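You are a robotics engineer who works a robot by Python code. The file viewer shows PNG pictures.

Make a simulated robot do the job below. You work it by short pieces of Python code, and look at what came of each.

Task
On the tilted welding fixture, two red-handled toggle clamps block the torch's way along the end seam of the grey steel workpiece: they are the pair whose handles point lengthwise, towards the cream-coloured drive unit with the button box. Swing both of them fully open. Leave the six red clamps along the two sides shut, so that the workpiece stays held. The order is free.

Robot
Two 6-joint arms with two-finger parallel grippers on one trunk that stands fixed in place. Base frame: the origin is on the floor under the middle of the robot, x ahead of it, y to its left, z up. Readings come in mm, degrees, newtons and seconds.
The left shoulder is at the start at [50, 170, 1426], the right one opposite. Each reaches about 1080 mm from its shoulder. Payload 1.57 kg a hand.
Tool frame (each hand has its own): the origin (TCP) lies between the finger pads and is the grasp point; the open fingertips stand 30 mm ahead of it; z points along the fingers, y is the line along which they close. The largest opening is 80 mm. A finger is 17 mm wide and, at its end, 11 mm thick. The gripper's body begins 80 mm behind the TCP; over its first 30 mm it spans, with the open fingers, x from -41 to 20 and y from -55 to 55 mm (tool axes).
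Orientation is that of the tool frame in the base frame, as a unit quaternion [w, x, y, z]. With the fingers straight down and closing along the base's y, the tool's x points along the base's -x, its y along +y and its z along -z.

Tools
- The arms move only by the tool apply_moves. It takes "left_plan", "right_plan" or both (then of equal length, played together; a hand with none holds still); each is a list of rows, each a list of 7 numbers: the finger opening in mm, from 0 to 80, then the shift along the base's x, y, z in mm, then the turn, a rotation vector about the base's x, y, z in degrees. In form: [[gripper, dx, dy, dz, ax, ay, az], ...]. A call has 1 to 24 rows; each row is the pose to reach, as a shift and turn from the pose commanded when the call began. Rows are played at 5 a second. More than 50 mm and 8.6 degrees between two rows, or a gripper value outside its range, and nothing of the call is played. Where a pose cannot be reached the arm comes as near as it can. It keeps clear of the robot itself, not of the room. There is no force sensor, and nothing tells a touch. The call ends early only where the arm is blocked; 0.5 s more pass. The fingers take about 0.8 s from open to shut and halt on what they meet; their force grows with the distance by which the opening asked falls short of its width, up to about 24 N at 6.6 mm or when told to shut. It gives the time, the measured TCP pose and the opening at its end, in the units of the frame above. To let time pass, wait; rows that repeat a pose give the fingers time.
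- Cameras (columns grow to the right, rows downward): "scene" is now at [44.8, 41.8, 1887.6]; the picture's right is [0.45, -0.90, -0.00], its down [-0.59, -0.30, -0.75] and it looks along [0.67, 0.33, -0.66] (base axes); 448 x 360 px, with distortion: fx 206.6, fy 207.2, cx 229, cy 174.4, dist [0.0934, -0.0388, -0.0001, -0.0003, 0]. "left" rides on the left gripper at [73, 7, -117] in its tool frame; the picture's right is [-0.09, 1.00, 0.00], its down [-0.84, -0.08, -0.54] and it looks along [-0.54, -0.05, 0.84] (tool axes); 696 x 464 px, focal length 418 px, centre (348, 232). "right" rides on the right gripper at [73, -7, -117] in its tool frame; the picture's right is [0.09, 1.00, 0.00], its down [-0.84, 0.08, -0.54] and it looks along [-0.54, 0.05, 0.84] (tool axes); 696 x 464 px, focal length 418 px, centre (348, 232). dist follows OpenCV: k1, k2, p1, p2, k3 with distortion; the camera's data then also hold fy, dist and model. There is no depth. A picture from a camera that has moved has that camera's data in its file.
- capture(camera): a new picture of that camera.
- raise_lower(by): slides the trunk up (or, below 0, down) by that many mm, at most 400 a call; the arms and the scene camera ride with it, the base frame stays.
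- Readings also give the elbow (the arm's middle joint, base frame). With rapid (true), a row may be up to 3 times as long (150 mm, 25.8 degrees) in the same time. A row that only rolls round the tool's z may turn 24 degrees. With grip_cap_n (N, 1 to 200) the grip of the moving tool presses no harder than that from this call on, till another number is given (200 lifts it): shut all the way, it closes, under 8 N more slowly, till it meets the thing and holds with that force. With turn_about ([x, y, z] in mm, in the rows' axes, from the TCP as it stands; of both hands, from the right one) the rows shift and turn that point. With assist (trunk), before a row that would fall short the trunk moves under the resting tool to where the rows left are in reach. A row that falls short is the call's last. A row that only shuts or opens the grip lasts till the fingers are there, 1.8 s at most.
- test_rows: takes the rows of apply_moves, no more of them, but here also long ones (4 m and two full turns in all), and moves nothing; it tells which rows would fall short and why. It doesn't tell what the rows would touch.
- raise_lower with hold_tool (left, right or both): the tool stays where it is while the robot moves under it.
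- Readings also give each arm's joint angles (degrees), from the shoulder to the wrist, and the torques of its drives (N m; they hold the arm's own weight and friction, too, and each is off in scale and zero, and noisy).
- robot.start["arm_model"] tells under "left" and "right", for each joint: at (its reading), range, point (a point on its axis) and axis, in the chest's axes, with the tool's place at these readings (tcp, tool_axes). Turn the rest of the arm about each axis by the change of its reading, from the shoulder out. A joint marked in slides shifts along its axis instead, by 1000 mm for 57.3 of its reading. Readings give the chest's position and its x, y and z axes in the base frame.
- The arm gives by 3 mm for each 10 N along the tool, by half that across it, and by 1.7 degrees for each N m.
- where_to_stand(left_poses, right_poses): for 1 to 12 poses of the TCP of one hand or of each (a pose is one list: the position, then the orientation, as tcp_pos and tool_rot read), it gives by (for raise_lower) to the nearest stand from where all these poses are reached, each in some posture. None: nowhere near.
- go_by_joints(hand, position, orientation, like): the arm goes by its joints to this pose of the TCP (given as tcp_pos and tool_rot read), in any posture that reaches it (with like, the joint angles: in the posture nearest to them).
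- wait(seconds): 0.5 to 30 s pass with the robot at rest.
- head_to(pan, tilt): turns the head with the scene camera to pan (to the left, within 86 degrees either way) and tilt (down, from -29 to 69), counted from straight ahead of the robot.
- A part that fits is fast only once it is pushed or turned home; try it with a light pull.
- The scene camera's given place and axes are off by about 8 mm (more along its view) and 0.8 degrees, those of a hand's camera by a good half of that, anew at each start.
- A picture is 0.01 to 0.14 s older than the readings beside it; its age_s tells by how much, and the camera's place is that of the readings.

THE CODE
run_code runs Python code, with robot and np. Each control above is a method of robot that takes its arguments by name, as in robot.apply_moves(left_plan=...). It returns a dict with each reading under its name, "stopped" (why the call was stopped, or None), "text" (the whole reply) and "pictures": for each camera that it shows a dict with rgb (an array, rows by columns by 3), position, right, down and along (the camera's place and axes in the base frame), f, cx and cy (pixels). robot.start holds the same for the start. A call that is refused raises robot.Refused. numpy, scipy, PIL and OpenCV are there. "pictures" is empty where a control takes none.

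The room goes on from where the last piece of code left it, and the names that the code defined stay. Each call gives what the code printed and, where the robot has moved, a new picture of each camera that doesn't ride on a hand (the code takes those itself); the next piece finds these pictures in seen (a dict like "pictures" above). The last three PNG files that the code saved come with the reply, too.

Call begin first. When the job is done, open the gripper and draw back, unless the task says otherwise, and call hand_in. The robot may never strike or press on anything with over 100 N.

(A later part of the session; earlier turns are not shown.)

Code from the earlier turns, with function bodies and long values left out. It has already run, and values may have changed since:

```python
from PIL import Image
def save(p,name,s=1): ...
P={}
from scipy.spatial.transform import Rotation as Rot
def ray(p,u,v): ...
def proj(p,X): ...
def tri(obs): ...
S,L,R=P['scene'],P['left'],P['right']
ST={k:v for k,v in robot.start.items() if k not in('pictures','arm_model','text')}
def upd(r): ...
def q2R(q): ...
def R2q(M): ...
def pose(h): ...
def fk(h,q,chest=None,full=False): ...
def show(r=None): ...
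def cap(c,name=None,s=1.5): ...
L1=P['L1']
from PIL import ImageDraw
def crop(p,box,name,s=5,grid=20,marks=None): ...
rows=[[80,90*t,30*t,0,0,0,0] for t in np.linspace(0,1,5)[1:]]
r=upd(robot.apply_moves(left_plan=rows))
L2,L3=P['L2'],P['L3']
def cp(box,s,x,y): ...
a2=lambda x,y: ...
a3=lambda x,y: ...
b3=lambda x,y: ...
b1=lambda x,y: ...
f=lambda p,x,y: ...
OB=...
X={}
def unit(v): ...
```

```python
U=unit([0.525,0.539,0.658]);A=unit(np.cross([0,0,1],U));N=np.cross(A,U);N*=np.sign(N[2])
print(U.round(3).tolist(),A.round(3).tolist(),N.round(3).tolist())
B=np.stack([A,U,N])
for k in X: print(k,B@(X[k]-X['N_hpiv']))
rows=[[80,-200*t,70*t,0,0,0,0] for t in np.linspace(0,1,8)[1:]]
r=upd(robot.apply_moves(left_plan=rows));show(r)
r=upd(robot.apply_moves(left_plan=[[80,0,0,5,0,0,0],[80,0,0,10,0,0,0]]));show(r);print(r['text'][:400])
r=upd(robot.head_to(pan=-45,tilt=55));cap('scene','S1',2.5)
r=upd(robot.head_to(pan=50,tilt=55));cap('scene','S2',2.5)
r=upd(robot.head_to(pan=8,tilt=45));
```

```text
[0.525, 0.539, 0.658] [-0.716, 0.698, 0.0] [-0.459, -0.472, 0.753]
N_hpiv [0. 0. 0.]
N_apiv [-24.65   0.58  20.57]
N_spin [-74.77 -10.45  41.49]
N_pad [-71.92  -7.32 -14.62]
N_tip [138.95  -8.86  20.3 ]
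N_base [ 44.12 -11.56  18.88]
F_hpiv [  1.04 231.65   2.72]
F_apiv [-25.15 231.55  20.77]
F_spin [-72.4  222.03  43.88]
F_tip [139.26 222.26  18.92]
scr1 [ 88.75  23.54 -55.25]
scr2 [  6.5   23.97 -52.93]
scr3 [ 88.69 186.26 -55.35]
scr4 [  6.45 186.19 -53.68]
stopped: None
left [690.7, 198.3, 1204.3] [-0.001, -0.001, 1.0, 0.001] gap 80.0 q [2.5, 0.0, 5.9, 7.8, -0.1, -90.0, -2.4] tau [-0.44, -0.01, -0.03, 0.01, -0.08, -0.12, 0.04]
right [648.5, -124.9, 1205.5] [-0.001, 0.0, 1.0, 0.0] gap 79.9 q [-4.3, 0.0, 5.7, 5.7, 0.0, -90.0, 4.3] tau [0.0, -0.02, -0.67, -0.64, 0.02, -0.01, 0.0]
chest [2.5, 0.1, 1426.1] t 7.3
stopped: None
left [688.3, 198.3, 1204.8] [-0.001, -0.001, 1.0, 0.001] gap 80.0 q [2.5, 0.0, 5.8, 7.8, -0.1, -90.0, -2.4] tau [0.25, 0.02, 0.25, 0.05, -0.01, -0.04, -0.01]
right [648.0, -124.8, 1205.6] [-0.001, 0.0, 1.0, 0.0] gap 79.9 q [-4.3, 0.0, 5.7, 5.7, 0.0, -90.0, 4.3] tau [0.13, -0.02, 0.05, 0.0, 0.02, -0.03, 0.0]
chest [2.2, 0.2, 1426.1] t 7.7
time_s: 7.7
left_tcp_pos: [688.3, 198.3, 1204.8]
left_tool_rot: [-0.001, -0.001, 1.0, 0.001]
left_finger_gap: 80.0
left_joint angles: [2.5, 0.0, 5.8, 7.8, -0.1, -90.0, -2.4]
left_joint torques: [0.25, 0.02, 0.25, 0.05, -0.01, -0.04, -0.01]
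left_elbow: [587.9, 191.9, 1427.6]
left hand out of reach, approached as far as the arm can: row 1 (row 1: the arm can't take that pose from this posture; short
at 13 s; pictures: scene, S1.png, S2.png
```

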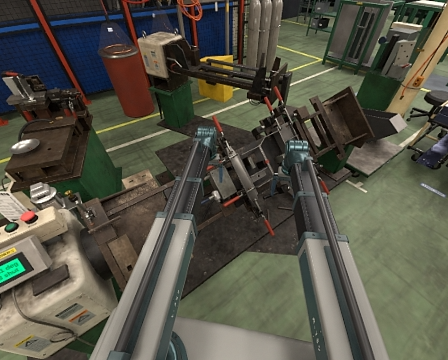

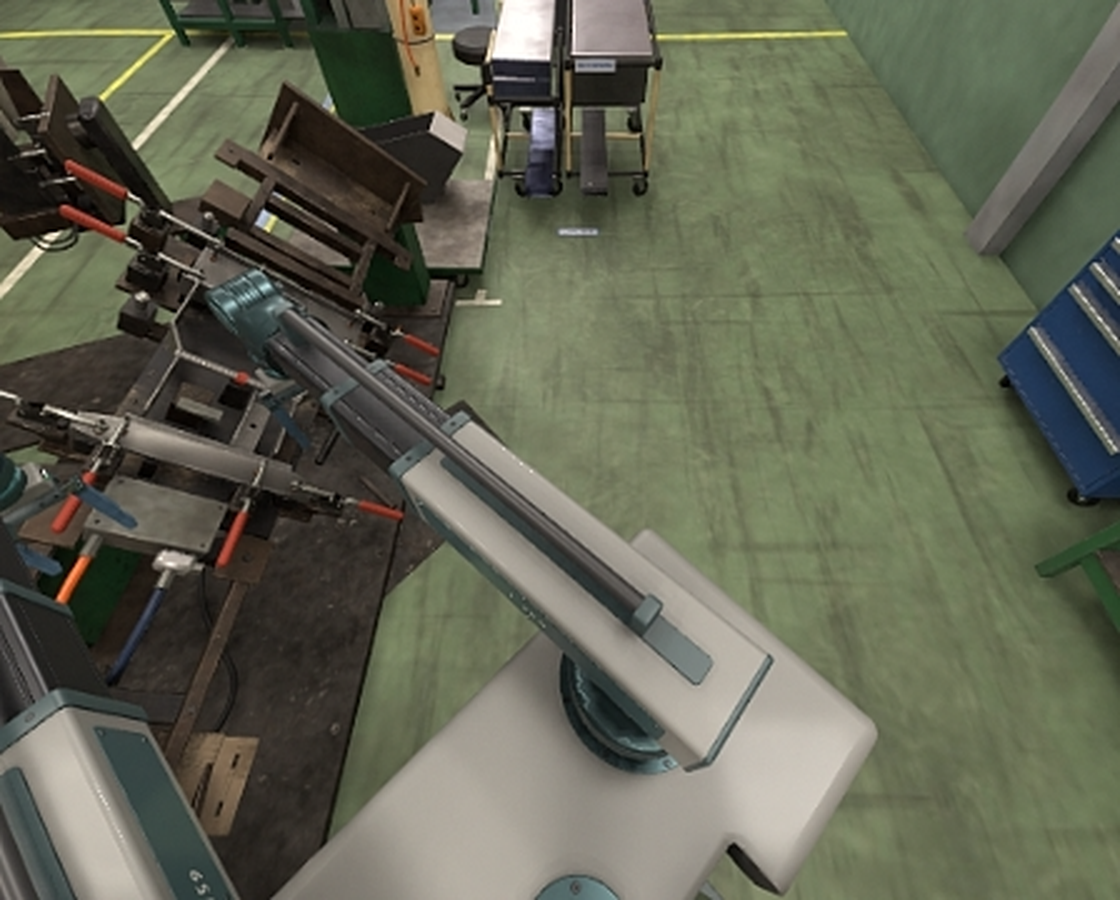

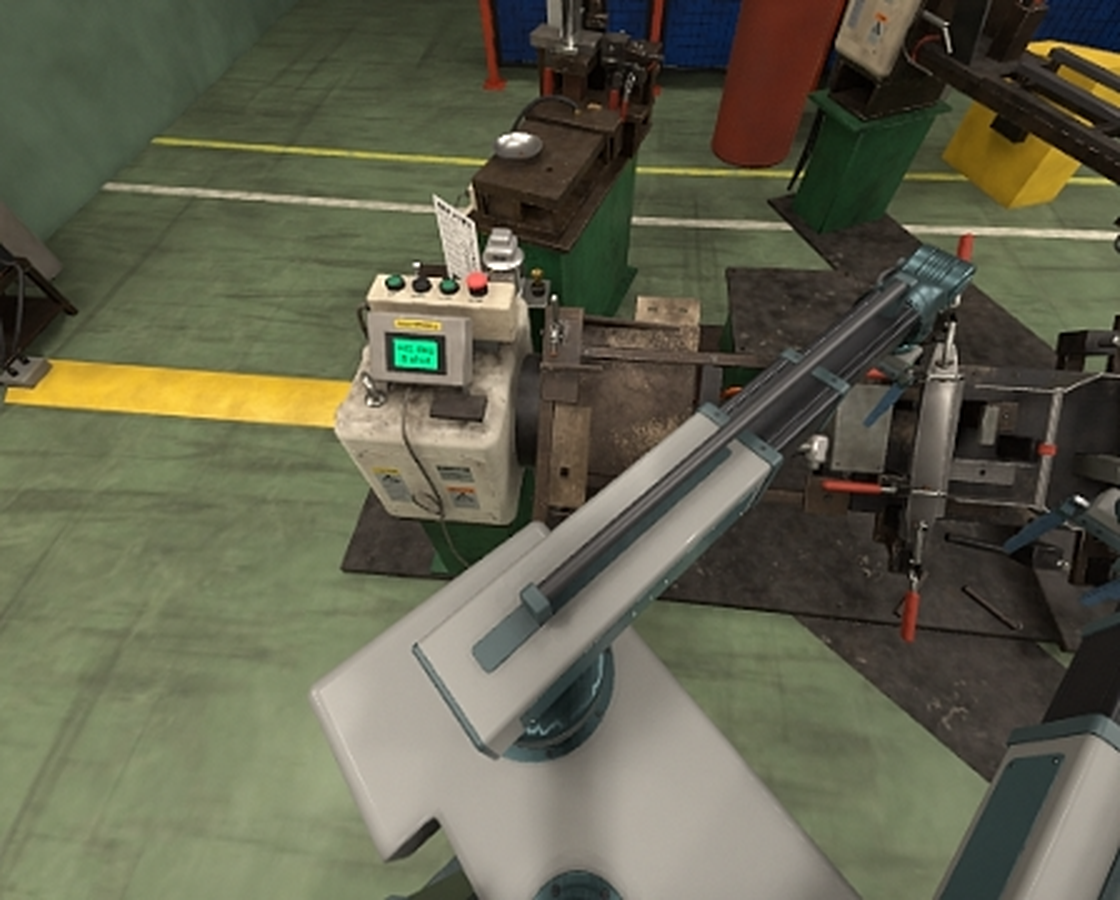

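```python
from scipy.optimize import least_squares
def onz(p,u,v,z):
    o,d=ray(p,u,v);return o+d*(z-o[2])/d[2]
S2=P['S2'];S1=P['S1']
print('platform',[onz(S2,x/2.5,y/2.5,1300) for x,y in((540,522),(312,692))])
for z in(700,900,1050):print(z,'drive',[onz(S2,x/2.5,y/2.5,z) for x,y in((515,520),(500,430),(335,425),(478,283))])
LO=np.array([-107,0,-164,-115,-172.]);HI=np.array([107,14,164,115,172.])
def q7(v): return [v[0],0,v[1],v[1],v[2],v[3],v[4]]
def v5(q): return np.array([q[0],(q[2]+q[3])/2,q[4],q[5],q[6]])
def ik(h,p,Rm,v0):
    c=np.array(ST['chest position'],float)
    def res(x):
        pp,RR=fk(h,q7(x[:5]),c+[0,0,x[5]])
        return np.r_[pp-p,Rot.from_matrix(RR@Rm.T).as_rotvec()*300]
    s=least_squares(res,np.r_[v0,0]);return s.x[:5],c[2]+s.x[5],np.abs(s.fun).max()
def Rtool(phi,sg=1):
    f_=np.radians(phi);z=-N*np.cos(f_)+A*np.sin(f_);y=U*sg
    return np.stack([np.cross(y,z),y,z],1)
PIV={'N':X['N_hpiv']-10*U,'F':X['F_hpiv']-10*U-1*A-1.5*N}
def hp(c,th,ra=118,rn=19):
    t=np.radians(th);return PIV[c]+A*(ra*np.cos(t)-rn*np.sin(t))+N*(ra*np.sin(t)+rn*np.cos(t))
for c in 'NF':
  for ph0 in(-45,-30):
    v=np.array([0,7,0,-45,0.])
    for th in(0,15,30,45,60,75,90):
        v,cz,e=ik('left',hp(c,th),Rtool(ph0+th),v);print(c,ph0,th,v,round(cz),round(e,2))
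```

```text
platform [array([ 157.35,  293.55, 1300.  ]), array([-120.47,  295.58, 1300.  ])]
700 drive [array([266.23, 584.4 , 700.  ]), array([396.26, 831.42, 700.  ]), array([  60.71, 1135.17,  700.  ]), array([ 699.96, 1384.35,  700.  ])]
900 drive [array([222.83, 494.59, 900.  ]), array([330.59, 699.3 , 900.  ]), array([ 52.52, 951.02, 900.  ]), array([ 582.27, 1157.52,  900.  ])]
1050 drive [array([ 190.29,  427.24, 1050.  ]), array([ 281.34,  600.21, 1050.  ]), array([  46.38,  812.9 , 1050.  ]), array([ 494.01,  987.39, 1050.  ])]
N -45 0 [  0.24   4.29  17.08 -33.84 -71.32] 1010 0.0
N -45 15 [ -6.77   4.67 -12.79 -41.96 -43.24] 1059 0.0
N -45 30 [-13.22   5.8  -29.49 -56.66 -27.68] 1096 0.0
N -45 45 [-18.18   7.54 -38.14 -73.18 -20.22] 1118 0.0
N -45 60 [-21.4    9.69 -43.34 -89.52 -17.  ] 1123 0.0
N -45 75 [ -23.04   12.01  -47.52 -105.06  -16.38] 1112 0.0
N -45 90 [ -23.4    14.3   -52.2  -119.68  -17.96] 1085 0.0
N -30 0 [ -4.65   4.82 -10.46 -41.53 -46.37] 1037 0.0
N -30 15 [-10.97   5.67 -28.17 -55.58 -30.05] 1076 0.0
N -30 30 [-16.18   7.15 -37.64 -71.96 -21.87] 1101 0.0
N -30 45 [-19.82   9.08 -43.32 -88.44 -18.14] 1112 0.0
N -30 60 [ -21.92   11.25  -47.72 -104.24  -17.16] 1107 0.0
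N -30 75 [ -22.71   13.46  -52.44 -119.13  -18.44] 1086 0.0
N -30 90 [ -22.46   15.55  -59.01 -133.    -22.46] 1051 0.0
F -45 0 [ 10.69   8.1   30.34 -38.08 -87.66] 1164 0.0
F -45 15 [  4.88   8.09   0.45 -40.69 -60.82] 1213 0.0
F -45 30 [ -1.08   8.81 -21.5  -51.41 -41.22] 1249 0.0
F -45 45 [ -6.27  10.19 -34.56 -66.11 -30.44] 1271 0.0
F -45 60 [-10.16  12.07 -42.71 -81.84 -25.23] 1277 0.0
F -45 75 [-12.64  14.23 -48.89 -97.3  -23.44] 1265 0.0
F -45 90 [ -13.82   16.46  -54.96 -111.96  -24.27] 1238 0.0
F -30 0 [  6.5    8.36   2.34 -40.73 -63.31] 1190 0.0
F -30 15 [  0.86   8.82 -20.04 -50.72 -43.55] 1229 0.0
F -30 30 [ -4.35   9.94 -33.84 -65.03 -32.19] 1255 0.0
F -30 45 [ -8.49  11.58 -42.52 -80.71 -26.47] 1265 0.0
F -30 60 [-11.33  13.56 -49.   -96.31 -24.31] 1260 0.0
F -30 75 [ -12.9    15.68  -55.17 -111.2   -24.84] 1239 0.0
F -30 90 [ -13.36   17.76  -62.61 -125.05  -28.16] 1204 0.0
at 13 s; pictures: none, as the robot has not moved
```

```python
def rows_j(h,vt,g,step=35,ang=6.5):
    v0=v5(ST[h+'_joint angles']);vt=np.array(vt,float)
    p0,R0=fk(h,q7(v0))
    n=1
    while True:
        ps=[fk(h,q7(v0+(vt-v0)*i/n)) for i in range(n+1)]
        if all(np.linalg.norm(ps[i+1][0]-ps[i][0])<step and np.degrees(Rot.from_matrix(ps[i+1][1]@ps[i][1].T).magnitude())<ang for i in range(n)):break
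        n+=1
    return [[g,*(p-p0),*np.degrees(Rot.from_matrix(Rm@R0.T).as_rotvec())] for p,Rm in ps[1:]],v0
def movej(h,vt,g=80,step=35,ang=6.5,verbose=True):
    for it in range(6):
        rows,v0=rows_j(h,vt,g,step,ang);last=len(rows)<=24
        rows=[[float(x) for x in r_] for r_ in rows[:24]]
        t=robot.test_rows(**{h+'_plan':rows})['text']
        if 'every row' not in t: print('TEST',t);return None
        r=upd(robot.apply_moves(**{h+'_plan':rows}))
        if r['stopped'] or 'out of reach' in r['text']: print(r['text']);return r
        if last:break
    if verbose: show(r)
    return r
CAM={'left':np.array([73,7,-117.]),'right':np.array([73,-7,-117.])}
z=unit([0.55,0.83,0.05]);x=unit(np.array([0,0,1])-z*z[2]);Rm=np.stack([x,np.cross(z,x),z],1)
for v0 in([-35,2,90,-90,90],[-35,2,-90,-90,-90],[35,2,90,-90,90],[35,2,-90,-90,-90]):
    print(ik('right',np.array([480,-500,1426])+220*z,Rm,np.array(v0,float)))
```

```text
(array([ 37.48,   4.05,  92.86, -93.94,  90.19]), np.float64(1425.4106016407661), np.float64(1.1368683772161603e-13))
(array([ 37.49,   4.05, -87.13,  93.96, -89.81]), np.float64(1425.3822136181086), np.float64(4.547473508864641e-13))
(array([ 37.48,   4.05,  92.86, -93.94,  90.19]), np.float64(1425.4106016407663), np.float64(2.2737367544323206e-13))
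(array([  37.49,    4.05,  -87.13, -266.04,  -89.81]), np.float64(1425.3822136181127), np.float64(3.637978807091713e-12))
at 13 s; pictures: none, as the robot has not moved
```

```python
movej('right',[37.5,4.05,0,-90,45])
movej('right',[37.5,4.05,92.9,-93.9,90.2])
cap('right','R1')
```

```text
stopped: None
left [689.8, 196.4, 1206.1] [-0.001, -0.001, 1.0, 0.001] gap 80.0 q [2.5, 0.0, 5.9, 7.8, -0.1, -90.0, -2.4] tau [-0.32, -0.02, 0.07, 0.01, -0.02, -0.04, 0.01]
right [480.5, -499.4, 1205.4] [-0.001, 0.66, 0.752, -0.001] gap 79.9 q [37.5, 0.0, 4.0, 4.0, -0.1, -90.0, 45.1] tau [-0.1, -0.03, -0.01, -0.08, -0.04, 0.03, 0.03]
chest [2.6, -0.9, 1426.0] t 16.4
stopped: None
left [689.4, 196.4, 1206.2] [-0.001, -0.001, 1.0, 0.001] gap 80.0 q [2.5, 0.0, 5.8, 7.8, -0.1, -90.0, -2.4] tau [0.01, 0.04, -0.01, 0.27, -0.01, -0.02, -0.01]
right [602.1, -319.2, 1436.6] [-0.341, 0.608, 0.324, 0.639] gap 79.9 q [37.7, 0.0, 4.0, 4.0, 92.9, -93.8, 90.1] tau [0.53, -0.03, -0.38, -0.4, 0.99, -0.08, 0.01]
chest [2.4, -0.8, 1426.0] t 20.7
at 21 s; pictures: scene, R1.png
```

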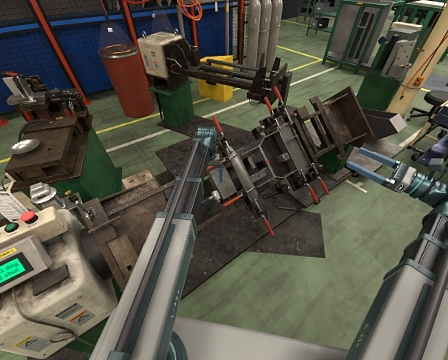

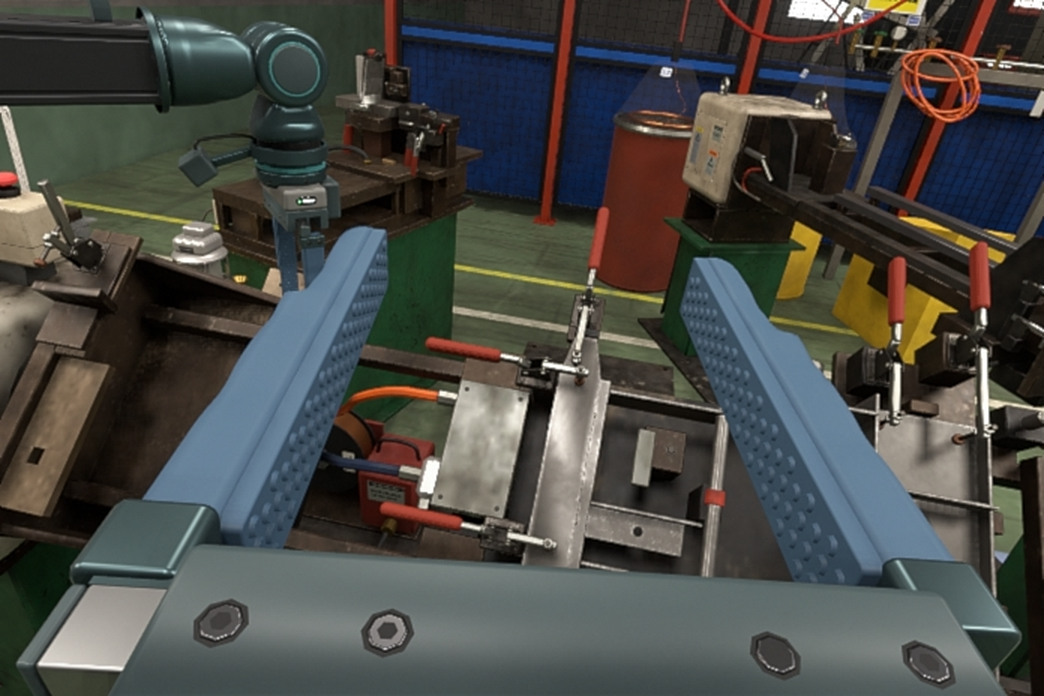

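```python
PH0=-35
v,cz,e=ik('left',hp('F',0)+A*70,Rtool(PH0),[8,8,12,-39,-71]);print(v,cz,e)
movej('left',v)
r=upd(robot.raise_lower(by=-130));show(r)
cap('left','L4');cap('right','R2')
```

```text
[ 12.9    7.06  17.1  -40.2  -78.62] 1182.0555222045998 1.4779288903810084e-12
stopped: None
left [855.1, 310.7, 1289.6] [0.387, 0.436, 0.786, 0.204] gap 80.0 q [12.9, 0.0, 6.2, 8.0, 17.3, -40.2, -79.0] tau [-0.44, 0.0, -0.25, -0.29, 0.12, 0.7, 0.02]
right [601.8, -319.3, 1436.6] [-0.341, 0.608, 0.324, 0.64] gap 79.9 q [37.7, 0.0, 4.0, 4.0, 92.9, -93.9, 90.2] tau [0.02, -0.03, -0.49, -0.27, 0.93, -0.01, 0.0]
chest [2.5, -0.6, 1426.0] t 24.1
stopped: None
left [853.5, 310.8, 1160.2] [0.386, 0.435, 0.787, 0.205] gap 80.0 q [13.0, 0.0, 6.1, 8.0, 17.2, -40.3, -79.0] tau [-0.16, 0.0, 0.28, 0.23, 0.08, 0.62, 0.03]
right [601.2, -320.1, 1305.7] [-0.34, 0.61, 0.325, 0.638] gap 79.9 q [37.7, 0.0, 4.0, 4.0, 92.7, -93.9, 90.1] tau [0.15, -0.03, 0.2, 0.13, 0.84, 0.02, 0.0]
chest [1.6, -0.9, 1295.8] t 26.2
at 26 s; pictures: scene, L4.png, R2.png
```

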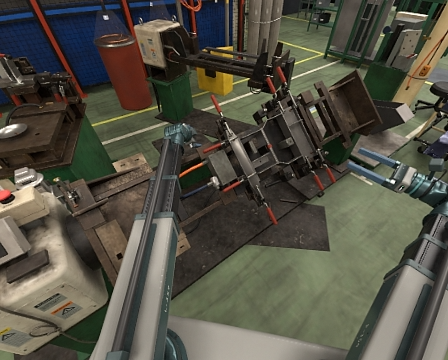

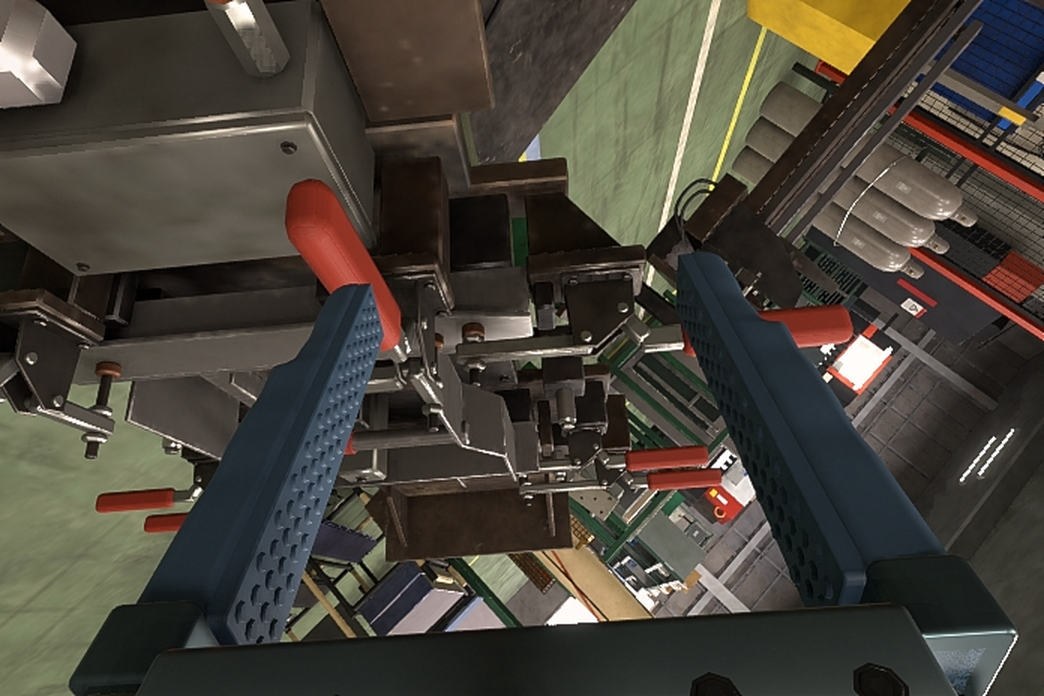

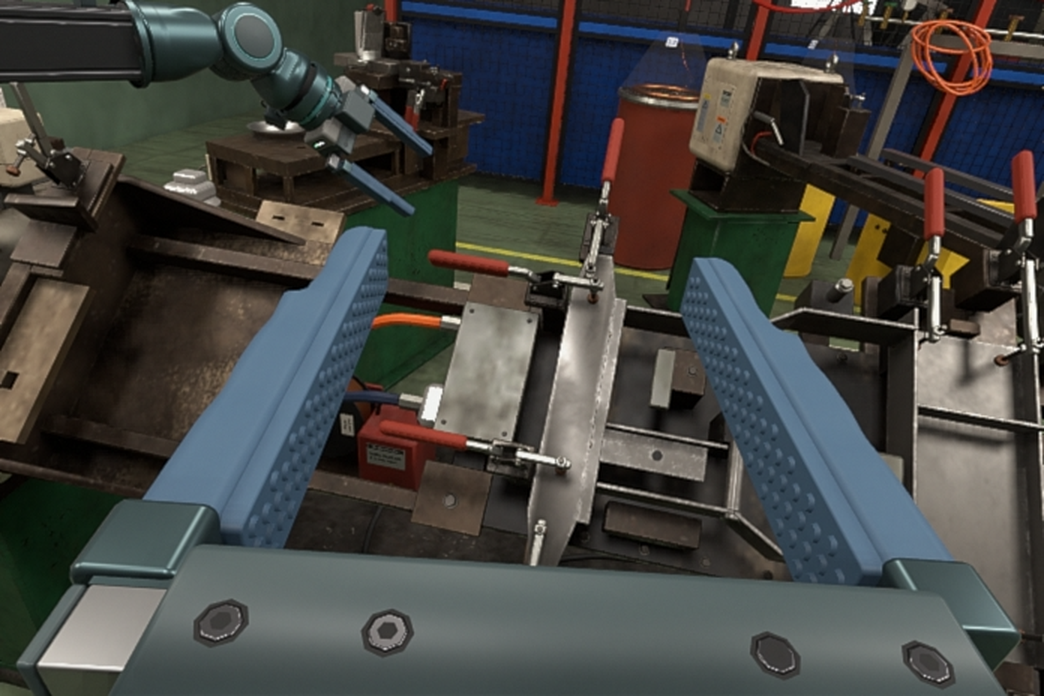

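```python
L4=P['L4'];M=np.array(list(X.values()))
crop(L4,(0,70,330,320),'c1.png',s=4,marks=M)
crop(P['R2'],(240,140,420,340),'c2.png',s=5,marks=M)
```

```text
at 26 s; pictures: c1.png, c2.png
```

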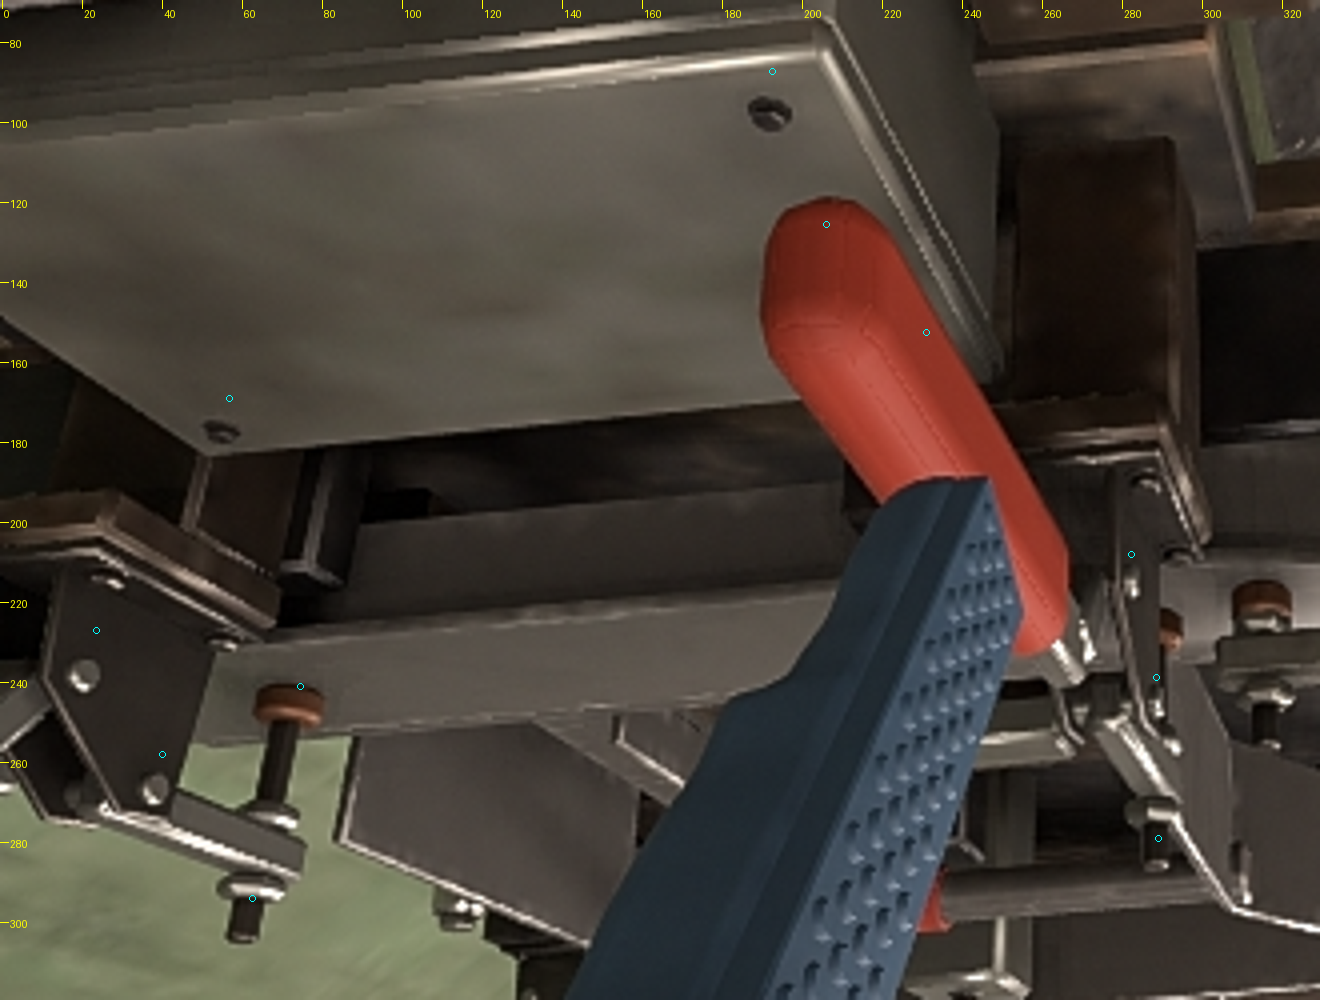

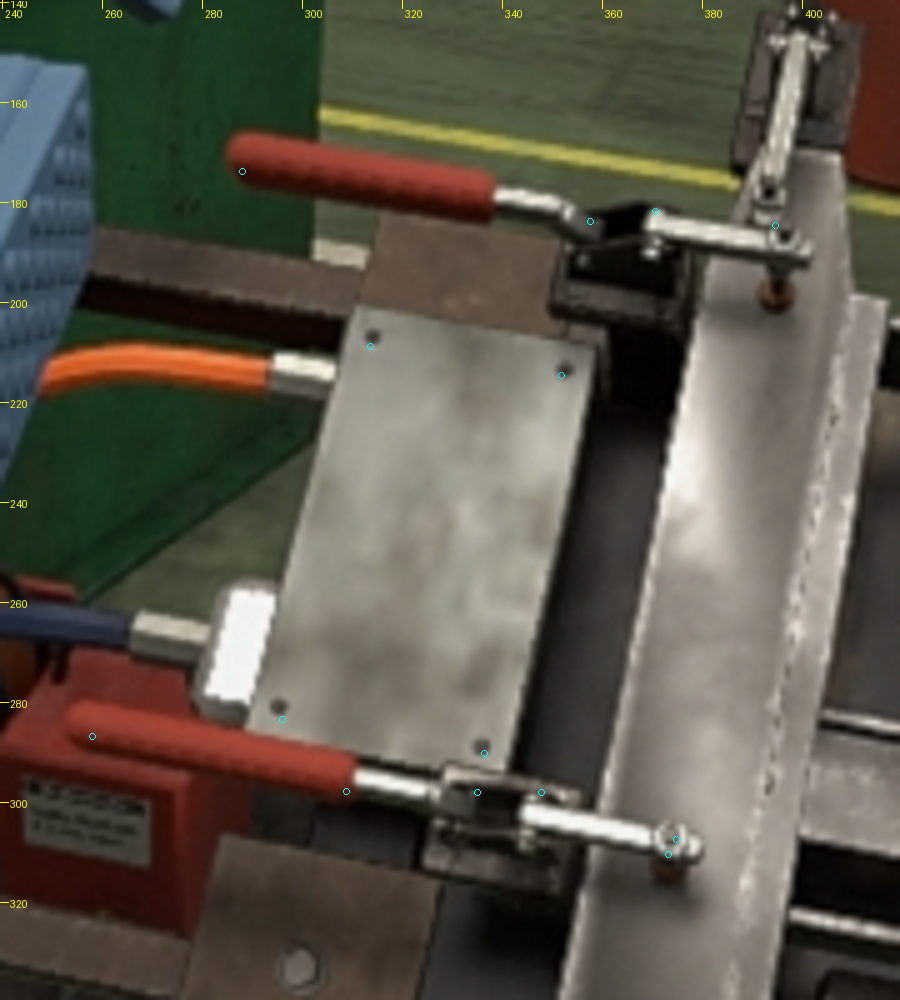

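```python
c4=lambda x,y:(L4,*cp((0,70),4,x,y))
for k,xy in {'scr3':(770,114),'scr2':(221,432),'N_hpiv':(84,676),'N_apiv':(154,789),'N_spin':(243,937),'N_pad':(289,706),'F_hpiv':(1131,586),'F_apiv':(1157,709),'F_spin':(1157,864)}.items():
    OB[k].append(c4(*xy))
def corr(p,d):
    C=np.stack([p['right'],p['down'],p['along']],1);C2=C@Rot.from_rotvec(np.radians(d[3:])).as_matrix()
    q=dict(p);q['position']=np.array(p['position'])+C@d[:3];q['right'],q['down'],q['along']=C2.T;return q
def BA(OB,keys,extra=None):
    views=[]
    for k in keys:
        for p,_,_ in OB[k]:
            if not any(p is w for w in views):views.append(p)
    nv=len(views)
    def res(x):
        d=x[:6];r=[d[:3]/3,d[3:]/0.35,x[6:6+6*nv]/np.tile([.7,.7,.7,.08,.08,.08],nv)]
        cv=[corr(w,d+x[6+6*i:12+6*i]) for i,w in enumerate(views)]
        for i,k in enumerate(keys):
            Xk=x[6+6*nv+3*i:9+6*nv+3*i]
            for p,u,v in OB[k]:
                j=[p is w for w in views].index(True)
                r.append((proj(cv[j],Xk)[0]-[u,v])/(0.7 if k[:3]=='scr' else 1.2))
        if extra: r.append(extra(d))
        return np.concatenate(r)
    x0=np.r_[np.zeros(6+6*nv),np.concatenate([tri(OB[k])[0] for k in keys])]
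    s=least_squares(res,x0,loss='soft_l1');cov=np.linalg.inv(s.jac.T@s.jac)
    print('mount',s.x[:6],'sd',np.sqrt(np.diag(cov))[:6],'cost',s.cost,'n',len(s.fun))
    return s.x[:6],{k:s.x[6+6*nv+3*i:9+6*nv+3*i] for i,k in enumerate(keys)}
keys=[k for k in OB if 'tip' not in k and 'base' not in k]
DL,X2=BA(OB,keys)
for k in keys: print(k,X2[k],B@(X2[k]-X[k]),B@(X2[k]-X2['N_hpiv']))
p,Rm=pose('left')
tips=np.array([p+Rm@[x,y,30] for y in(-40,40) for x in(8.5,-8.5)])
print(proj(L4,tips),proj(corr(L4,DL),tips))
crop(L4,(200,150,500,260),'c1.png',s=5,marks=tips)
```

```text
mount [-2.63 -1.29 -1.86  0.4  -0.18  0.36] sd [2.92 2.06 3.37 0.31 0.21 0.28] cost 4.819956217419802 n 112
N_hpiv [874.44  65.59 886.22] [ 2.79 -5.45  4.57] [0. 0. 0.]
N_apiv [884.4   38.86 899.88] [ 1.65 -6.21  2.31] [-25.78  -0.19  18.31]
N_spin [904.   -11.99 909.55] [ 2.25 -5.94  3.66] [-75.3  -10.95  40.57]
N_pad [932.11  16.77 861.97] [ -0.67 -10.12  -2.53] [-75.38 -11.99 -21.72]
F_hpiv [ 997.72  189.66 1039.63] [-0.   -4.46  2.2 ] [ -1.74 232.64   0.35]
F_apiv [1008.    162.68 1053.2 ] [-0.   -4.57  2.37] [-27.93 232.44  18.57]
F_spin [1027.08  113.2  1062.96] [-0.94 -5.28  1.17] [-76.12 222.19  40.48]
scr1 [850.21 166.89 859.54] [ 2.08 -4.64  3.1 ] [ 88.04  24.34 -56.72]
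scr2 [908.37 108.04 859.74] [ 1.6  -6.12  1.97] [  5.32  23.29 -55.54]
scr3 [937.22 253.89 966.75] [ 0.51 -4.18  2.91] [ 86.42 187.53 -57.01]
scr4 [995.37 195.35 966.63] [ 0.26 -5.21  2.05] [  3.92 186.43 -56.21]
[[240.5  176.09]
 [250.16 213.91]
 [449.33 158.27]
 [447.68 198.  ]] [[249.63 183.69]
 [258.91 220.76]
 [455.91 164.81]
 [454.29 203.86]]
at 26 s; pictures: c1.png
```

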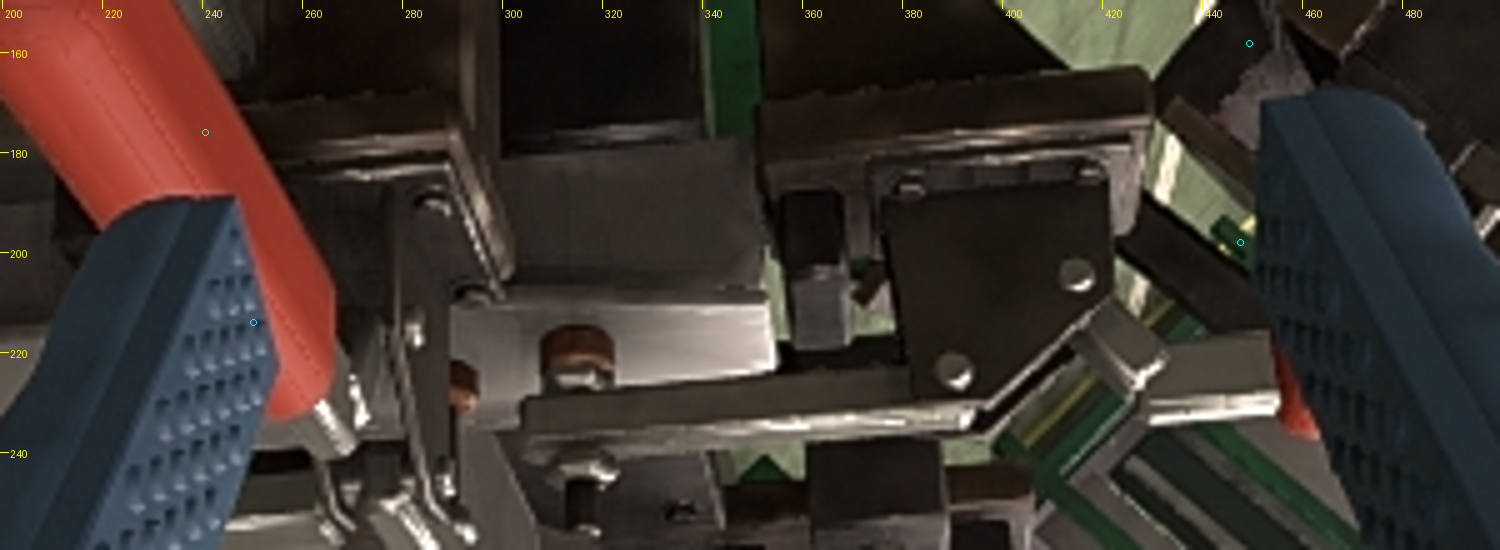

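```python
pL4,RL4=pose('left')
tipsL4=np.array([pL4+RL4@[x,y,30] for y in(-40,40) for x in(7.5,-7.5)])
tobs=np.array([[246.3,188.5],[255,222],[451.5,169.5],[450,203.5]])
ex=lambda d:((proj(corr(L4,d),tipsL4)-tobs)/2.0).ravel()
DL,X2=BA(OB,keys,ex);print(ex(DL)*2)
for k in keys: print(k,X2[k],B@(X2[k]-X[k]),B@(X2[k]-X2['N_hpiv']))
d=sum(X2[a]-X2[b] for a,b in(('F_hpiv','N_hpiv'),('F_apiv','N_apiv'),('F_spin','N_spin'),('scr3','scr1'),('scr4','scr2')))
print('U',unit(d).round(4).tolist(),np.degrees(np.arcsin(unit(d)[2])),'A',unit(X2['scr1']-X2['scr2']+X2['scr3']-X2['scr4']).round(4).tolist())
az=np.arctan2(d[1],d[0]);t=np.radians(41.2)
U=np.array([np.cos(t)*np.cos(az),np.cos(t)*np.sin(az),np.sin(t)]);A=unit(np.cross([0,0,1],U));N=np.cross(A,U);N*=np.sign(N[2]);B=np.stack([A,U,N])
PIV={'N':X2['N_hpiv']-10.8*U,'F':X2['F_hpiv']-10.8*U};print(PIV)
def model(c,th):
    return np.array([hp(c,th,ra,rn)+U*du for ra in(40,90,145) for rn,du in((19+11,0),(19-11,0),(19,8),(19,-8))]+[PIV[c]])
MM=np.r_[model('N',0),model('F',0)]
crop(corr(L4,DL),(150,90,330,300),'c1.png',s=4,marks=MM)
crop(corr(L2,DL),(240,0,440,200),'c2.png',s=4,marks=MM)
crop(corr(L1,DL),(190,70,450,430),'c3.png',s=3,marks=MM)
```

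```text
mount [-1.14 -2.61 -2.78  0.22 -0.18  0.46] sd [0.73 0.9  1.37 0.24 0.19 0.25] cost 5.4955312609472395 n 120
[ 0.56 -0.04  0.24 -1.17 -0.24  0.04  0.08  0.14]
N_hpiv [874.22  67.38 887.11] [ 4.2  -4.01  4.5 ] [0. 0. 0.]
N_apiv [884.08  40.69 900.83] [ 3.15 -4.76  2.31] [-25.69  -0.17  18.39]
N_spin [903.51 -10.1  910.6 ] [ 3.92 -4.49  3.78] [-75.05 -10.93  40.77]
N_pad [931.77  18.61 863.2 ] [ 0.86 -8.5  -2.31] [-75.26 -11.81 -21.43]
F_hpiv [ 997.23  191.12 1040.74] [ 1.37 -3.19  2.58] [ -1.78 232.47   0.8 ]
F_apiv [1007.41  164.13 1054.33] [ 1.43 -3.36  2.8 ] [-27.91 232.21  19.08]
F_spin [1026.33  114.65 1064.13] [ 0.61 -4.12  1.72] [-75.99 221.92  41.11]
scr1 [850.33 168.69 860.18] [ 3.25 -3.18  2.68] [ 87.8   24.36 -57.07]
scr2 [908.27 109.8  860.85] [ 2.9  -4.5   2.02] [  5.2   23.48 -55.41]
scr3 [937.09 255.44 967.84] [ 1.69 -2.68  3.06] [ 86.18 187.58 -56.78]
scr4 [995.01 196.83 967.9 ] [ 1.54 -3.76  2.48] [  3.79 186.43 -55.7 ]
U [0.53, 0.5329, 0.6596] 41.27057285231701 A [-0.7021, 0.7121, -0.0044]
{'N': array([868.49,  61.62, 879.99]), 'F': array([ 991.5 ,  185.36, 1033.63])}
at 26 s; pictures: c1.png, c2.png, c3.png
```

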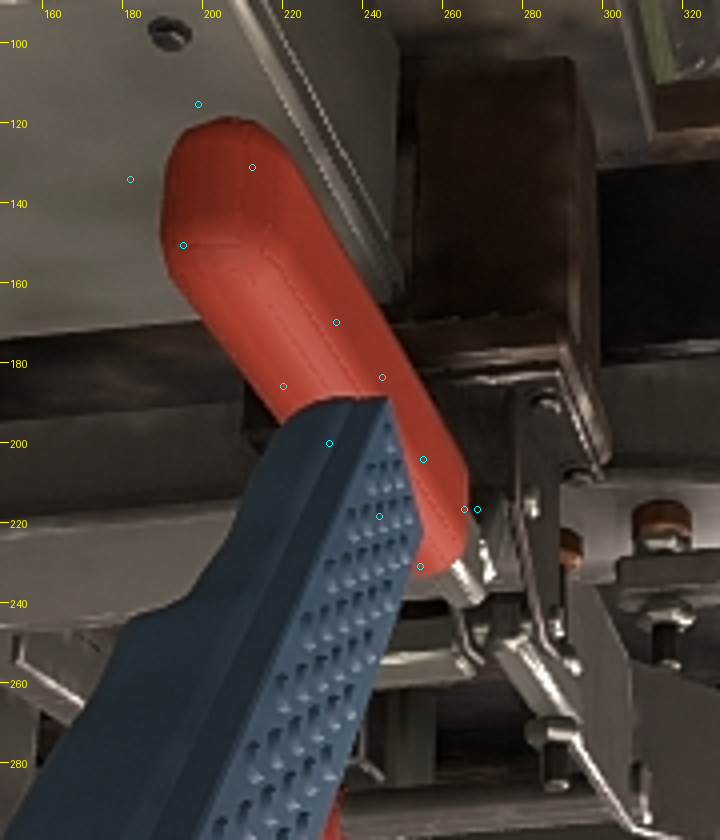

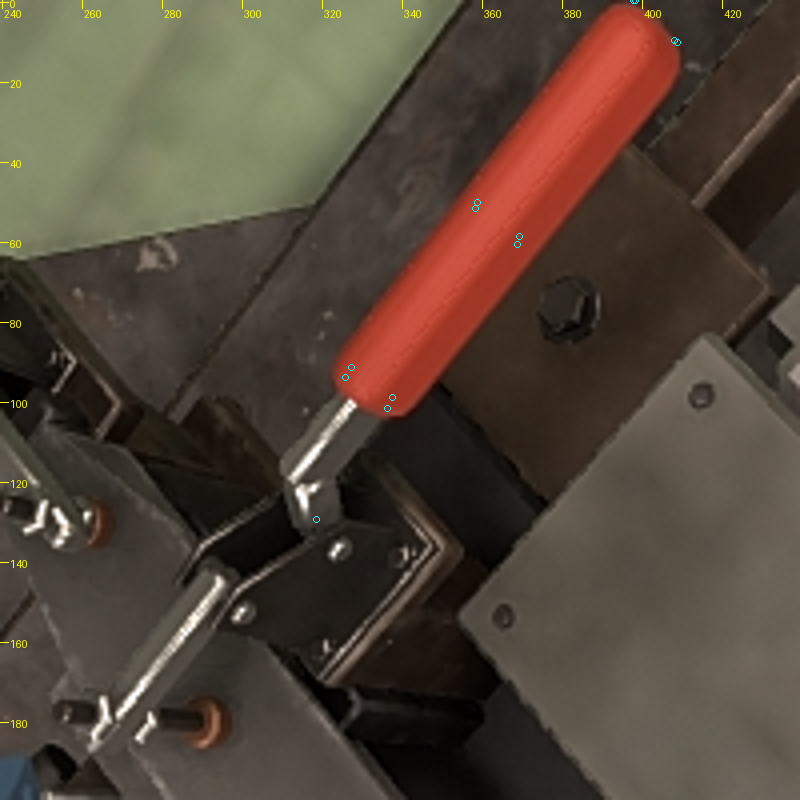

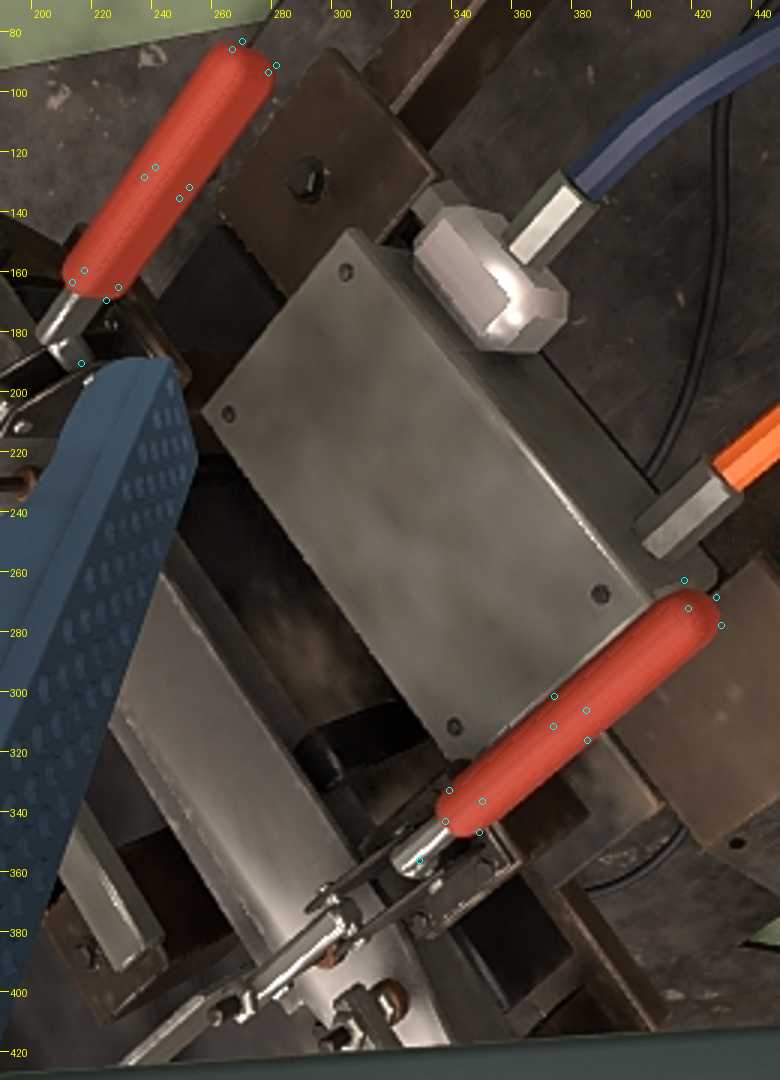

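```python
az=np.radians(44.9)
U=np.array([np.cos(t)*np.cos(az),np.cos(t)*np.sin(az),np.sin(t)]);A=unit(np.cross([0,0,1],U));N=np.cross(A,U);N*=np.sign(N[2]);B=np.stack([A,U,N])
PIV={'N':X2['N_hpiv']-10.5*U,'F':X2['F_hpiv']-10.5*U}
def hp(c,th,ra=115,rn=20):
    t=np.radians(th);return PIV[c]+A*(ra*np.cos(t)-rn*np.sin(t))+N*(ra*np.sin(t)+rn*np.cos(t))
def loc(c,p=None):
    if p is None:p=pose('left')[0]
    return B@(p-PIV[c])
def solve(p,Rm,h='left'):
    v0=v5(ST[h+'_joint angles']);pf,Rf=fk(h,q7(v0));pm,Rme=pose(h)
    v,cz,e=ik(h,p-(pm-pf),(Rme@Rf.T).T@Rm,v0)
    assert e<0.1 and (v>=LO).all() and (v<=HI).all(),(v,e)
    return v,cz-ST['chest position'][2]
def goto(p,Rm,g,n=1,order='at'):
    v0=v5(ST['left_joint angles']);v,dz=solve(p,Rm)
    for i in range(n):
        for o in order:
            if o=='a': 
                r=movej('left',v0+(v-v0)*(i+1)/n,g,step=20,ang=4,verbose=False);assert r is not None and not r['stopped']
            elif abs(dz)>0.4:
                r=upd(robot.raise_lower(by=float(dz/n)));assert not r['stopped'],r['text']
    pm,Rme=pose('left');print('err',B@(pm-p),np.degrees(Rot.from_matrix(Rme@Rm.T).as_rotvec()),'gap',ST['left_finger_gap'])
goto(hp('F',0)+A*65+[0,0,40],Rtool(PH0),80)
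cap('right','R3')
goto(hp('F',0)+A*65,Rtool(PH0),80)
show();print(loc('F'))
cap('left','L5');cap('right','R4')
```

```text
err [-0.77  0.42 -2.33] [-0.3  -0.21  0.09] gap 80.0
err [1.56 0.72 1.13] [ 0.14 -0.02  0.26] gap 80.0
left [854.0, 304.7, 1050.2] [0.388, 0.439, 0.785, 0.204] gap 80.0 q [12.4, 0.0, 6.1, 7.9, 17.2, -40.1, -78.9] tau [-0.18, 0.04, 0.36, 0.28, 0.1, 0.6, 0.02]
right [601.6, -318.8, 1196.8] [-0.342, 0.608, 0.325, 0.638] gap 79.9 q [37.7, 0.0, 4.0, 4.0, 92.8, -93.8, 90.1] tau [0.28, -0.03, -0.26, -0.27, 0.84, -0.01, 0.0]
chest [2.1, -0.6, 1185.4] t 30.2
[181.56   0.72  21.13]
at 30 s; pictures: scene, R3.png, L5.png, R4.png
```

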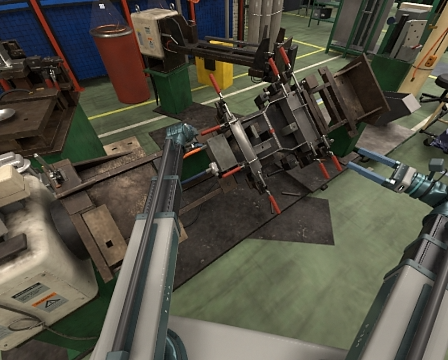

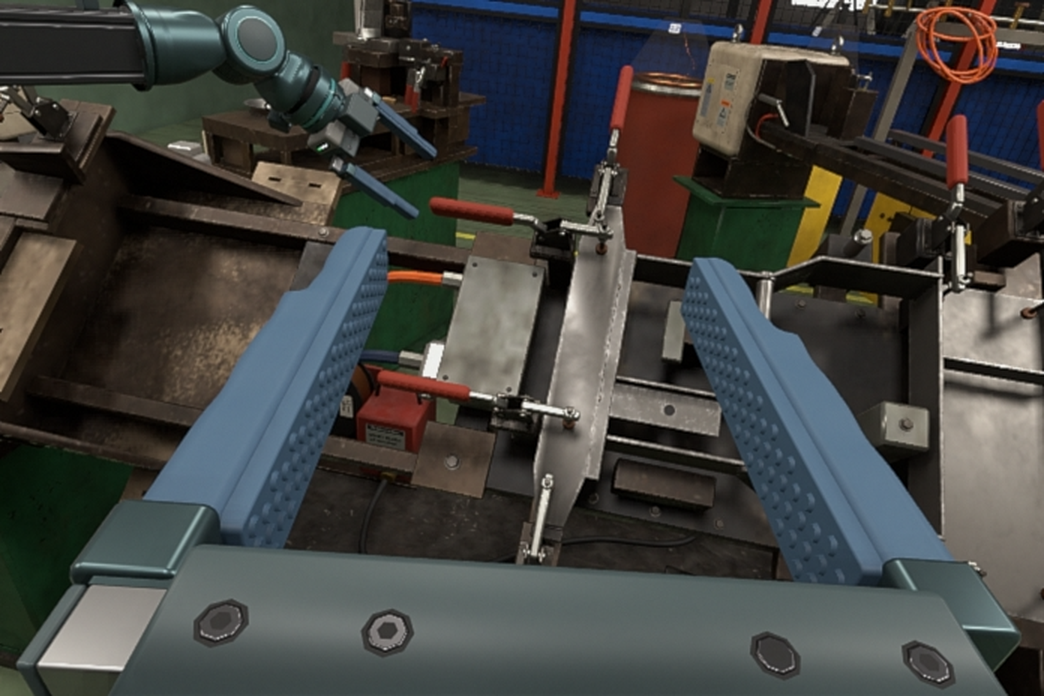

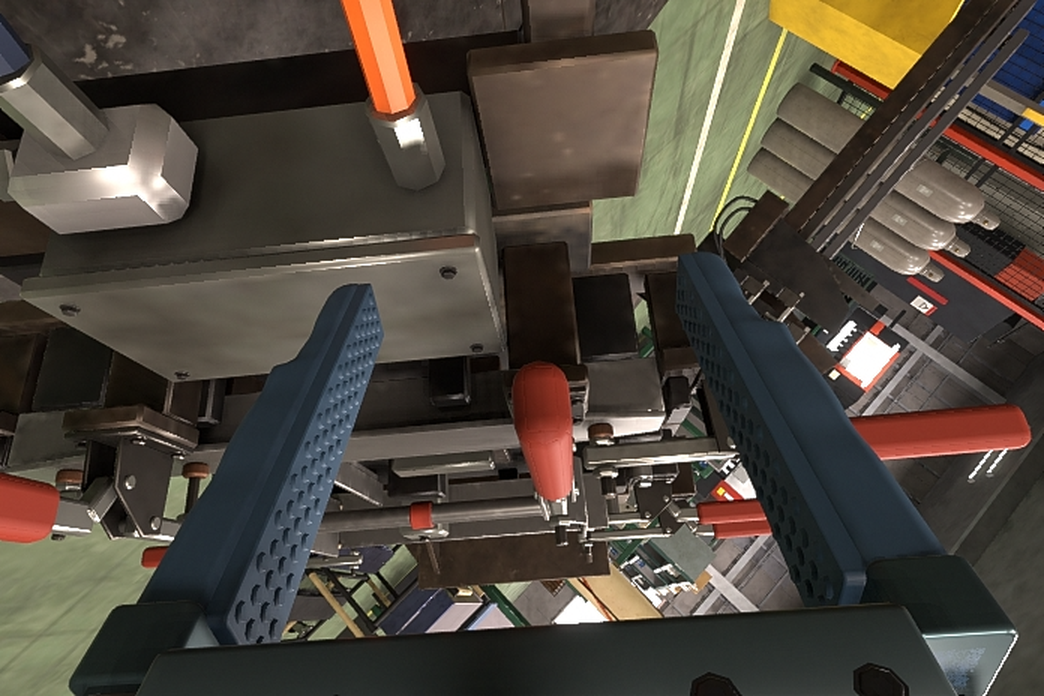

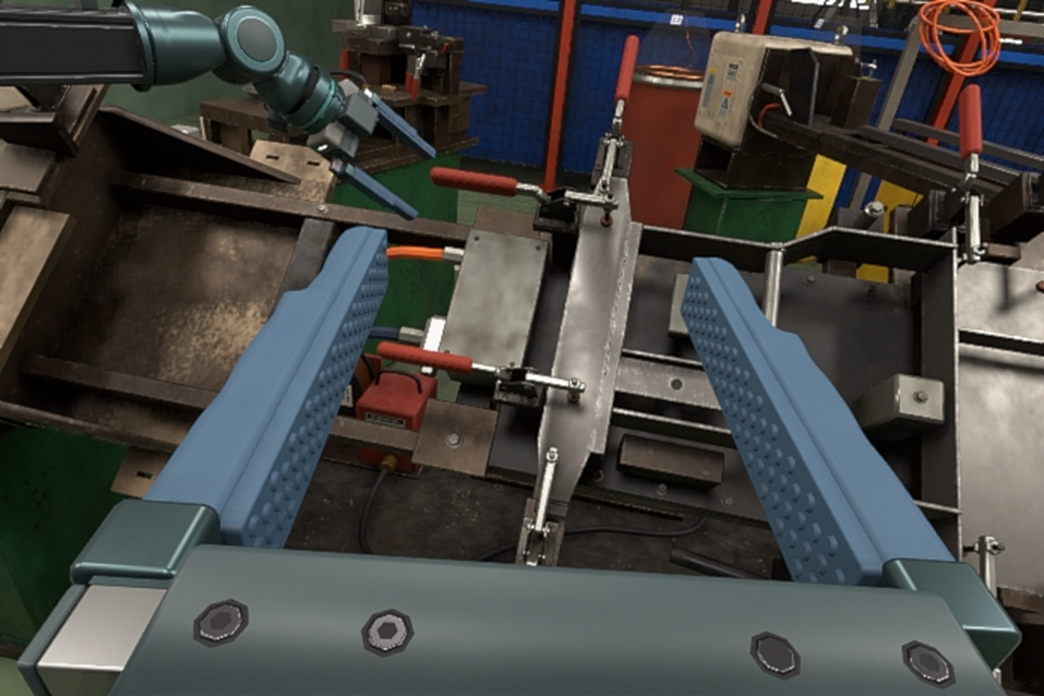

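```python
def model(c,th):
    return np.array([hp(c,th,ra,rn)+U*du for ra in(40,115,135) for rn,du in((20+11,0),(20-11,0),(20,8),(20,-8))]+[PIV[c]])
crop(corr(P['L5'],DL),(280,210,440,370),'c1.png',s=5,marks=model('F',0))
goto(hp('F',0),Rtool(PH0),40)
show();print(loc('F'))
cap('left','L6')
crop(corr(P['L6'],DL),(240,130,480,400),'c2.png',s=4,marks=model('F',0))
p=cap('right');crop(p,(180,20,460,280),'c3.png',s=4)
```

```text
err [-2.17  0.73 -1.4 ] [ 0.24  0.17 -0.27] gap 40.0
left [903.7, 257.2, 1048.3] [0.387, 0.443, 0.783, 0.202] gap 40.0 q [7.8, 0.0, 7.3, 9.1, 12.3, -39.2, -72.7] tau [-0.16, 0.01, 0.0, -0.25, 0.13, 0.81, -0.02]
right [601.9, -318.3, 1195.5] [-0.341, 0.609, 0.324, 0.639] gap 79.9 q [37.7, 0.0, 4.0, 4.0, 92.8, -93.8, 90.1] tau [0.51, -0.03, 0.08, 0.08, 1.02, -0.07, 0.02]
chest [0.5, -0.7, 1184.5] t 32.1
[112.83   0.73  18.6 ]
at 32 s; pictures: scene, L6.png, c2.png, c3.png
```

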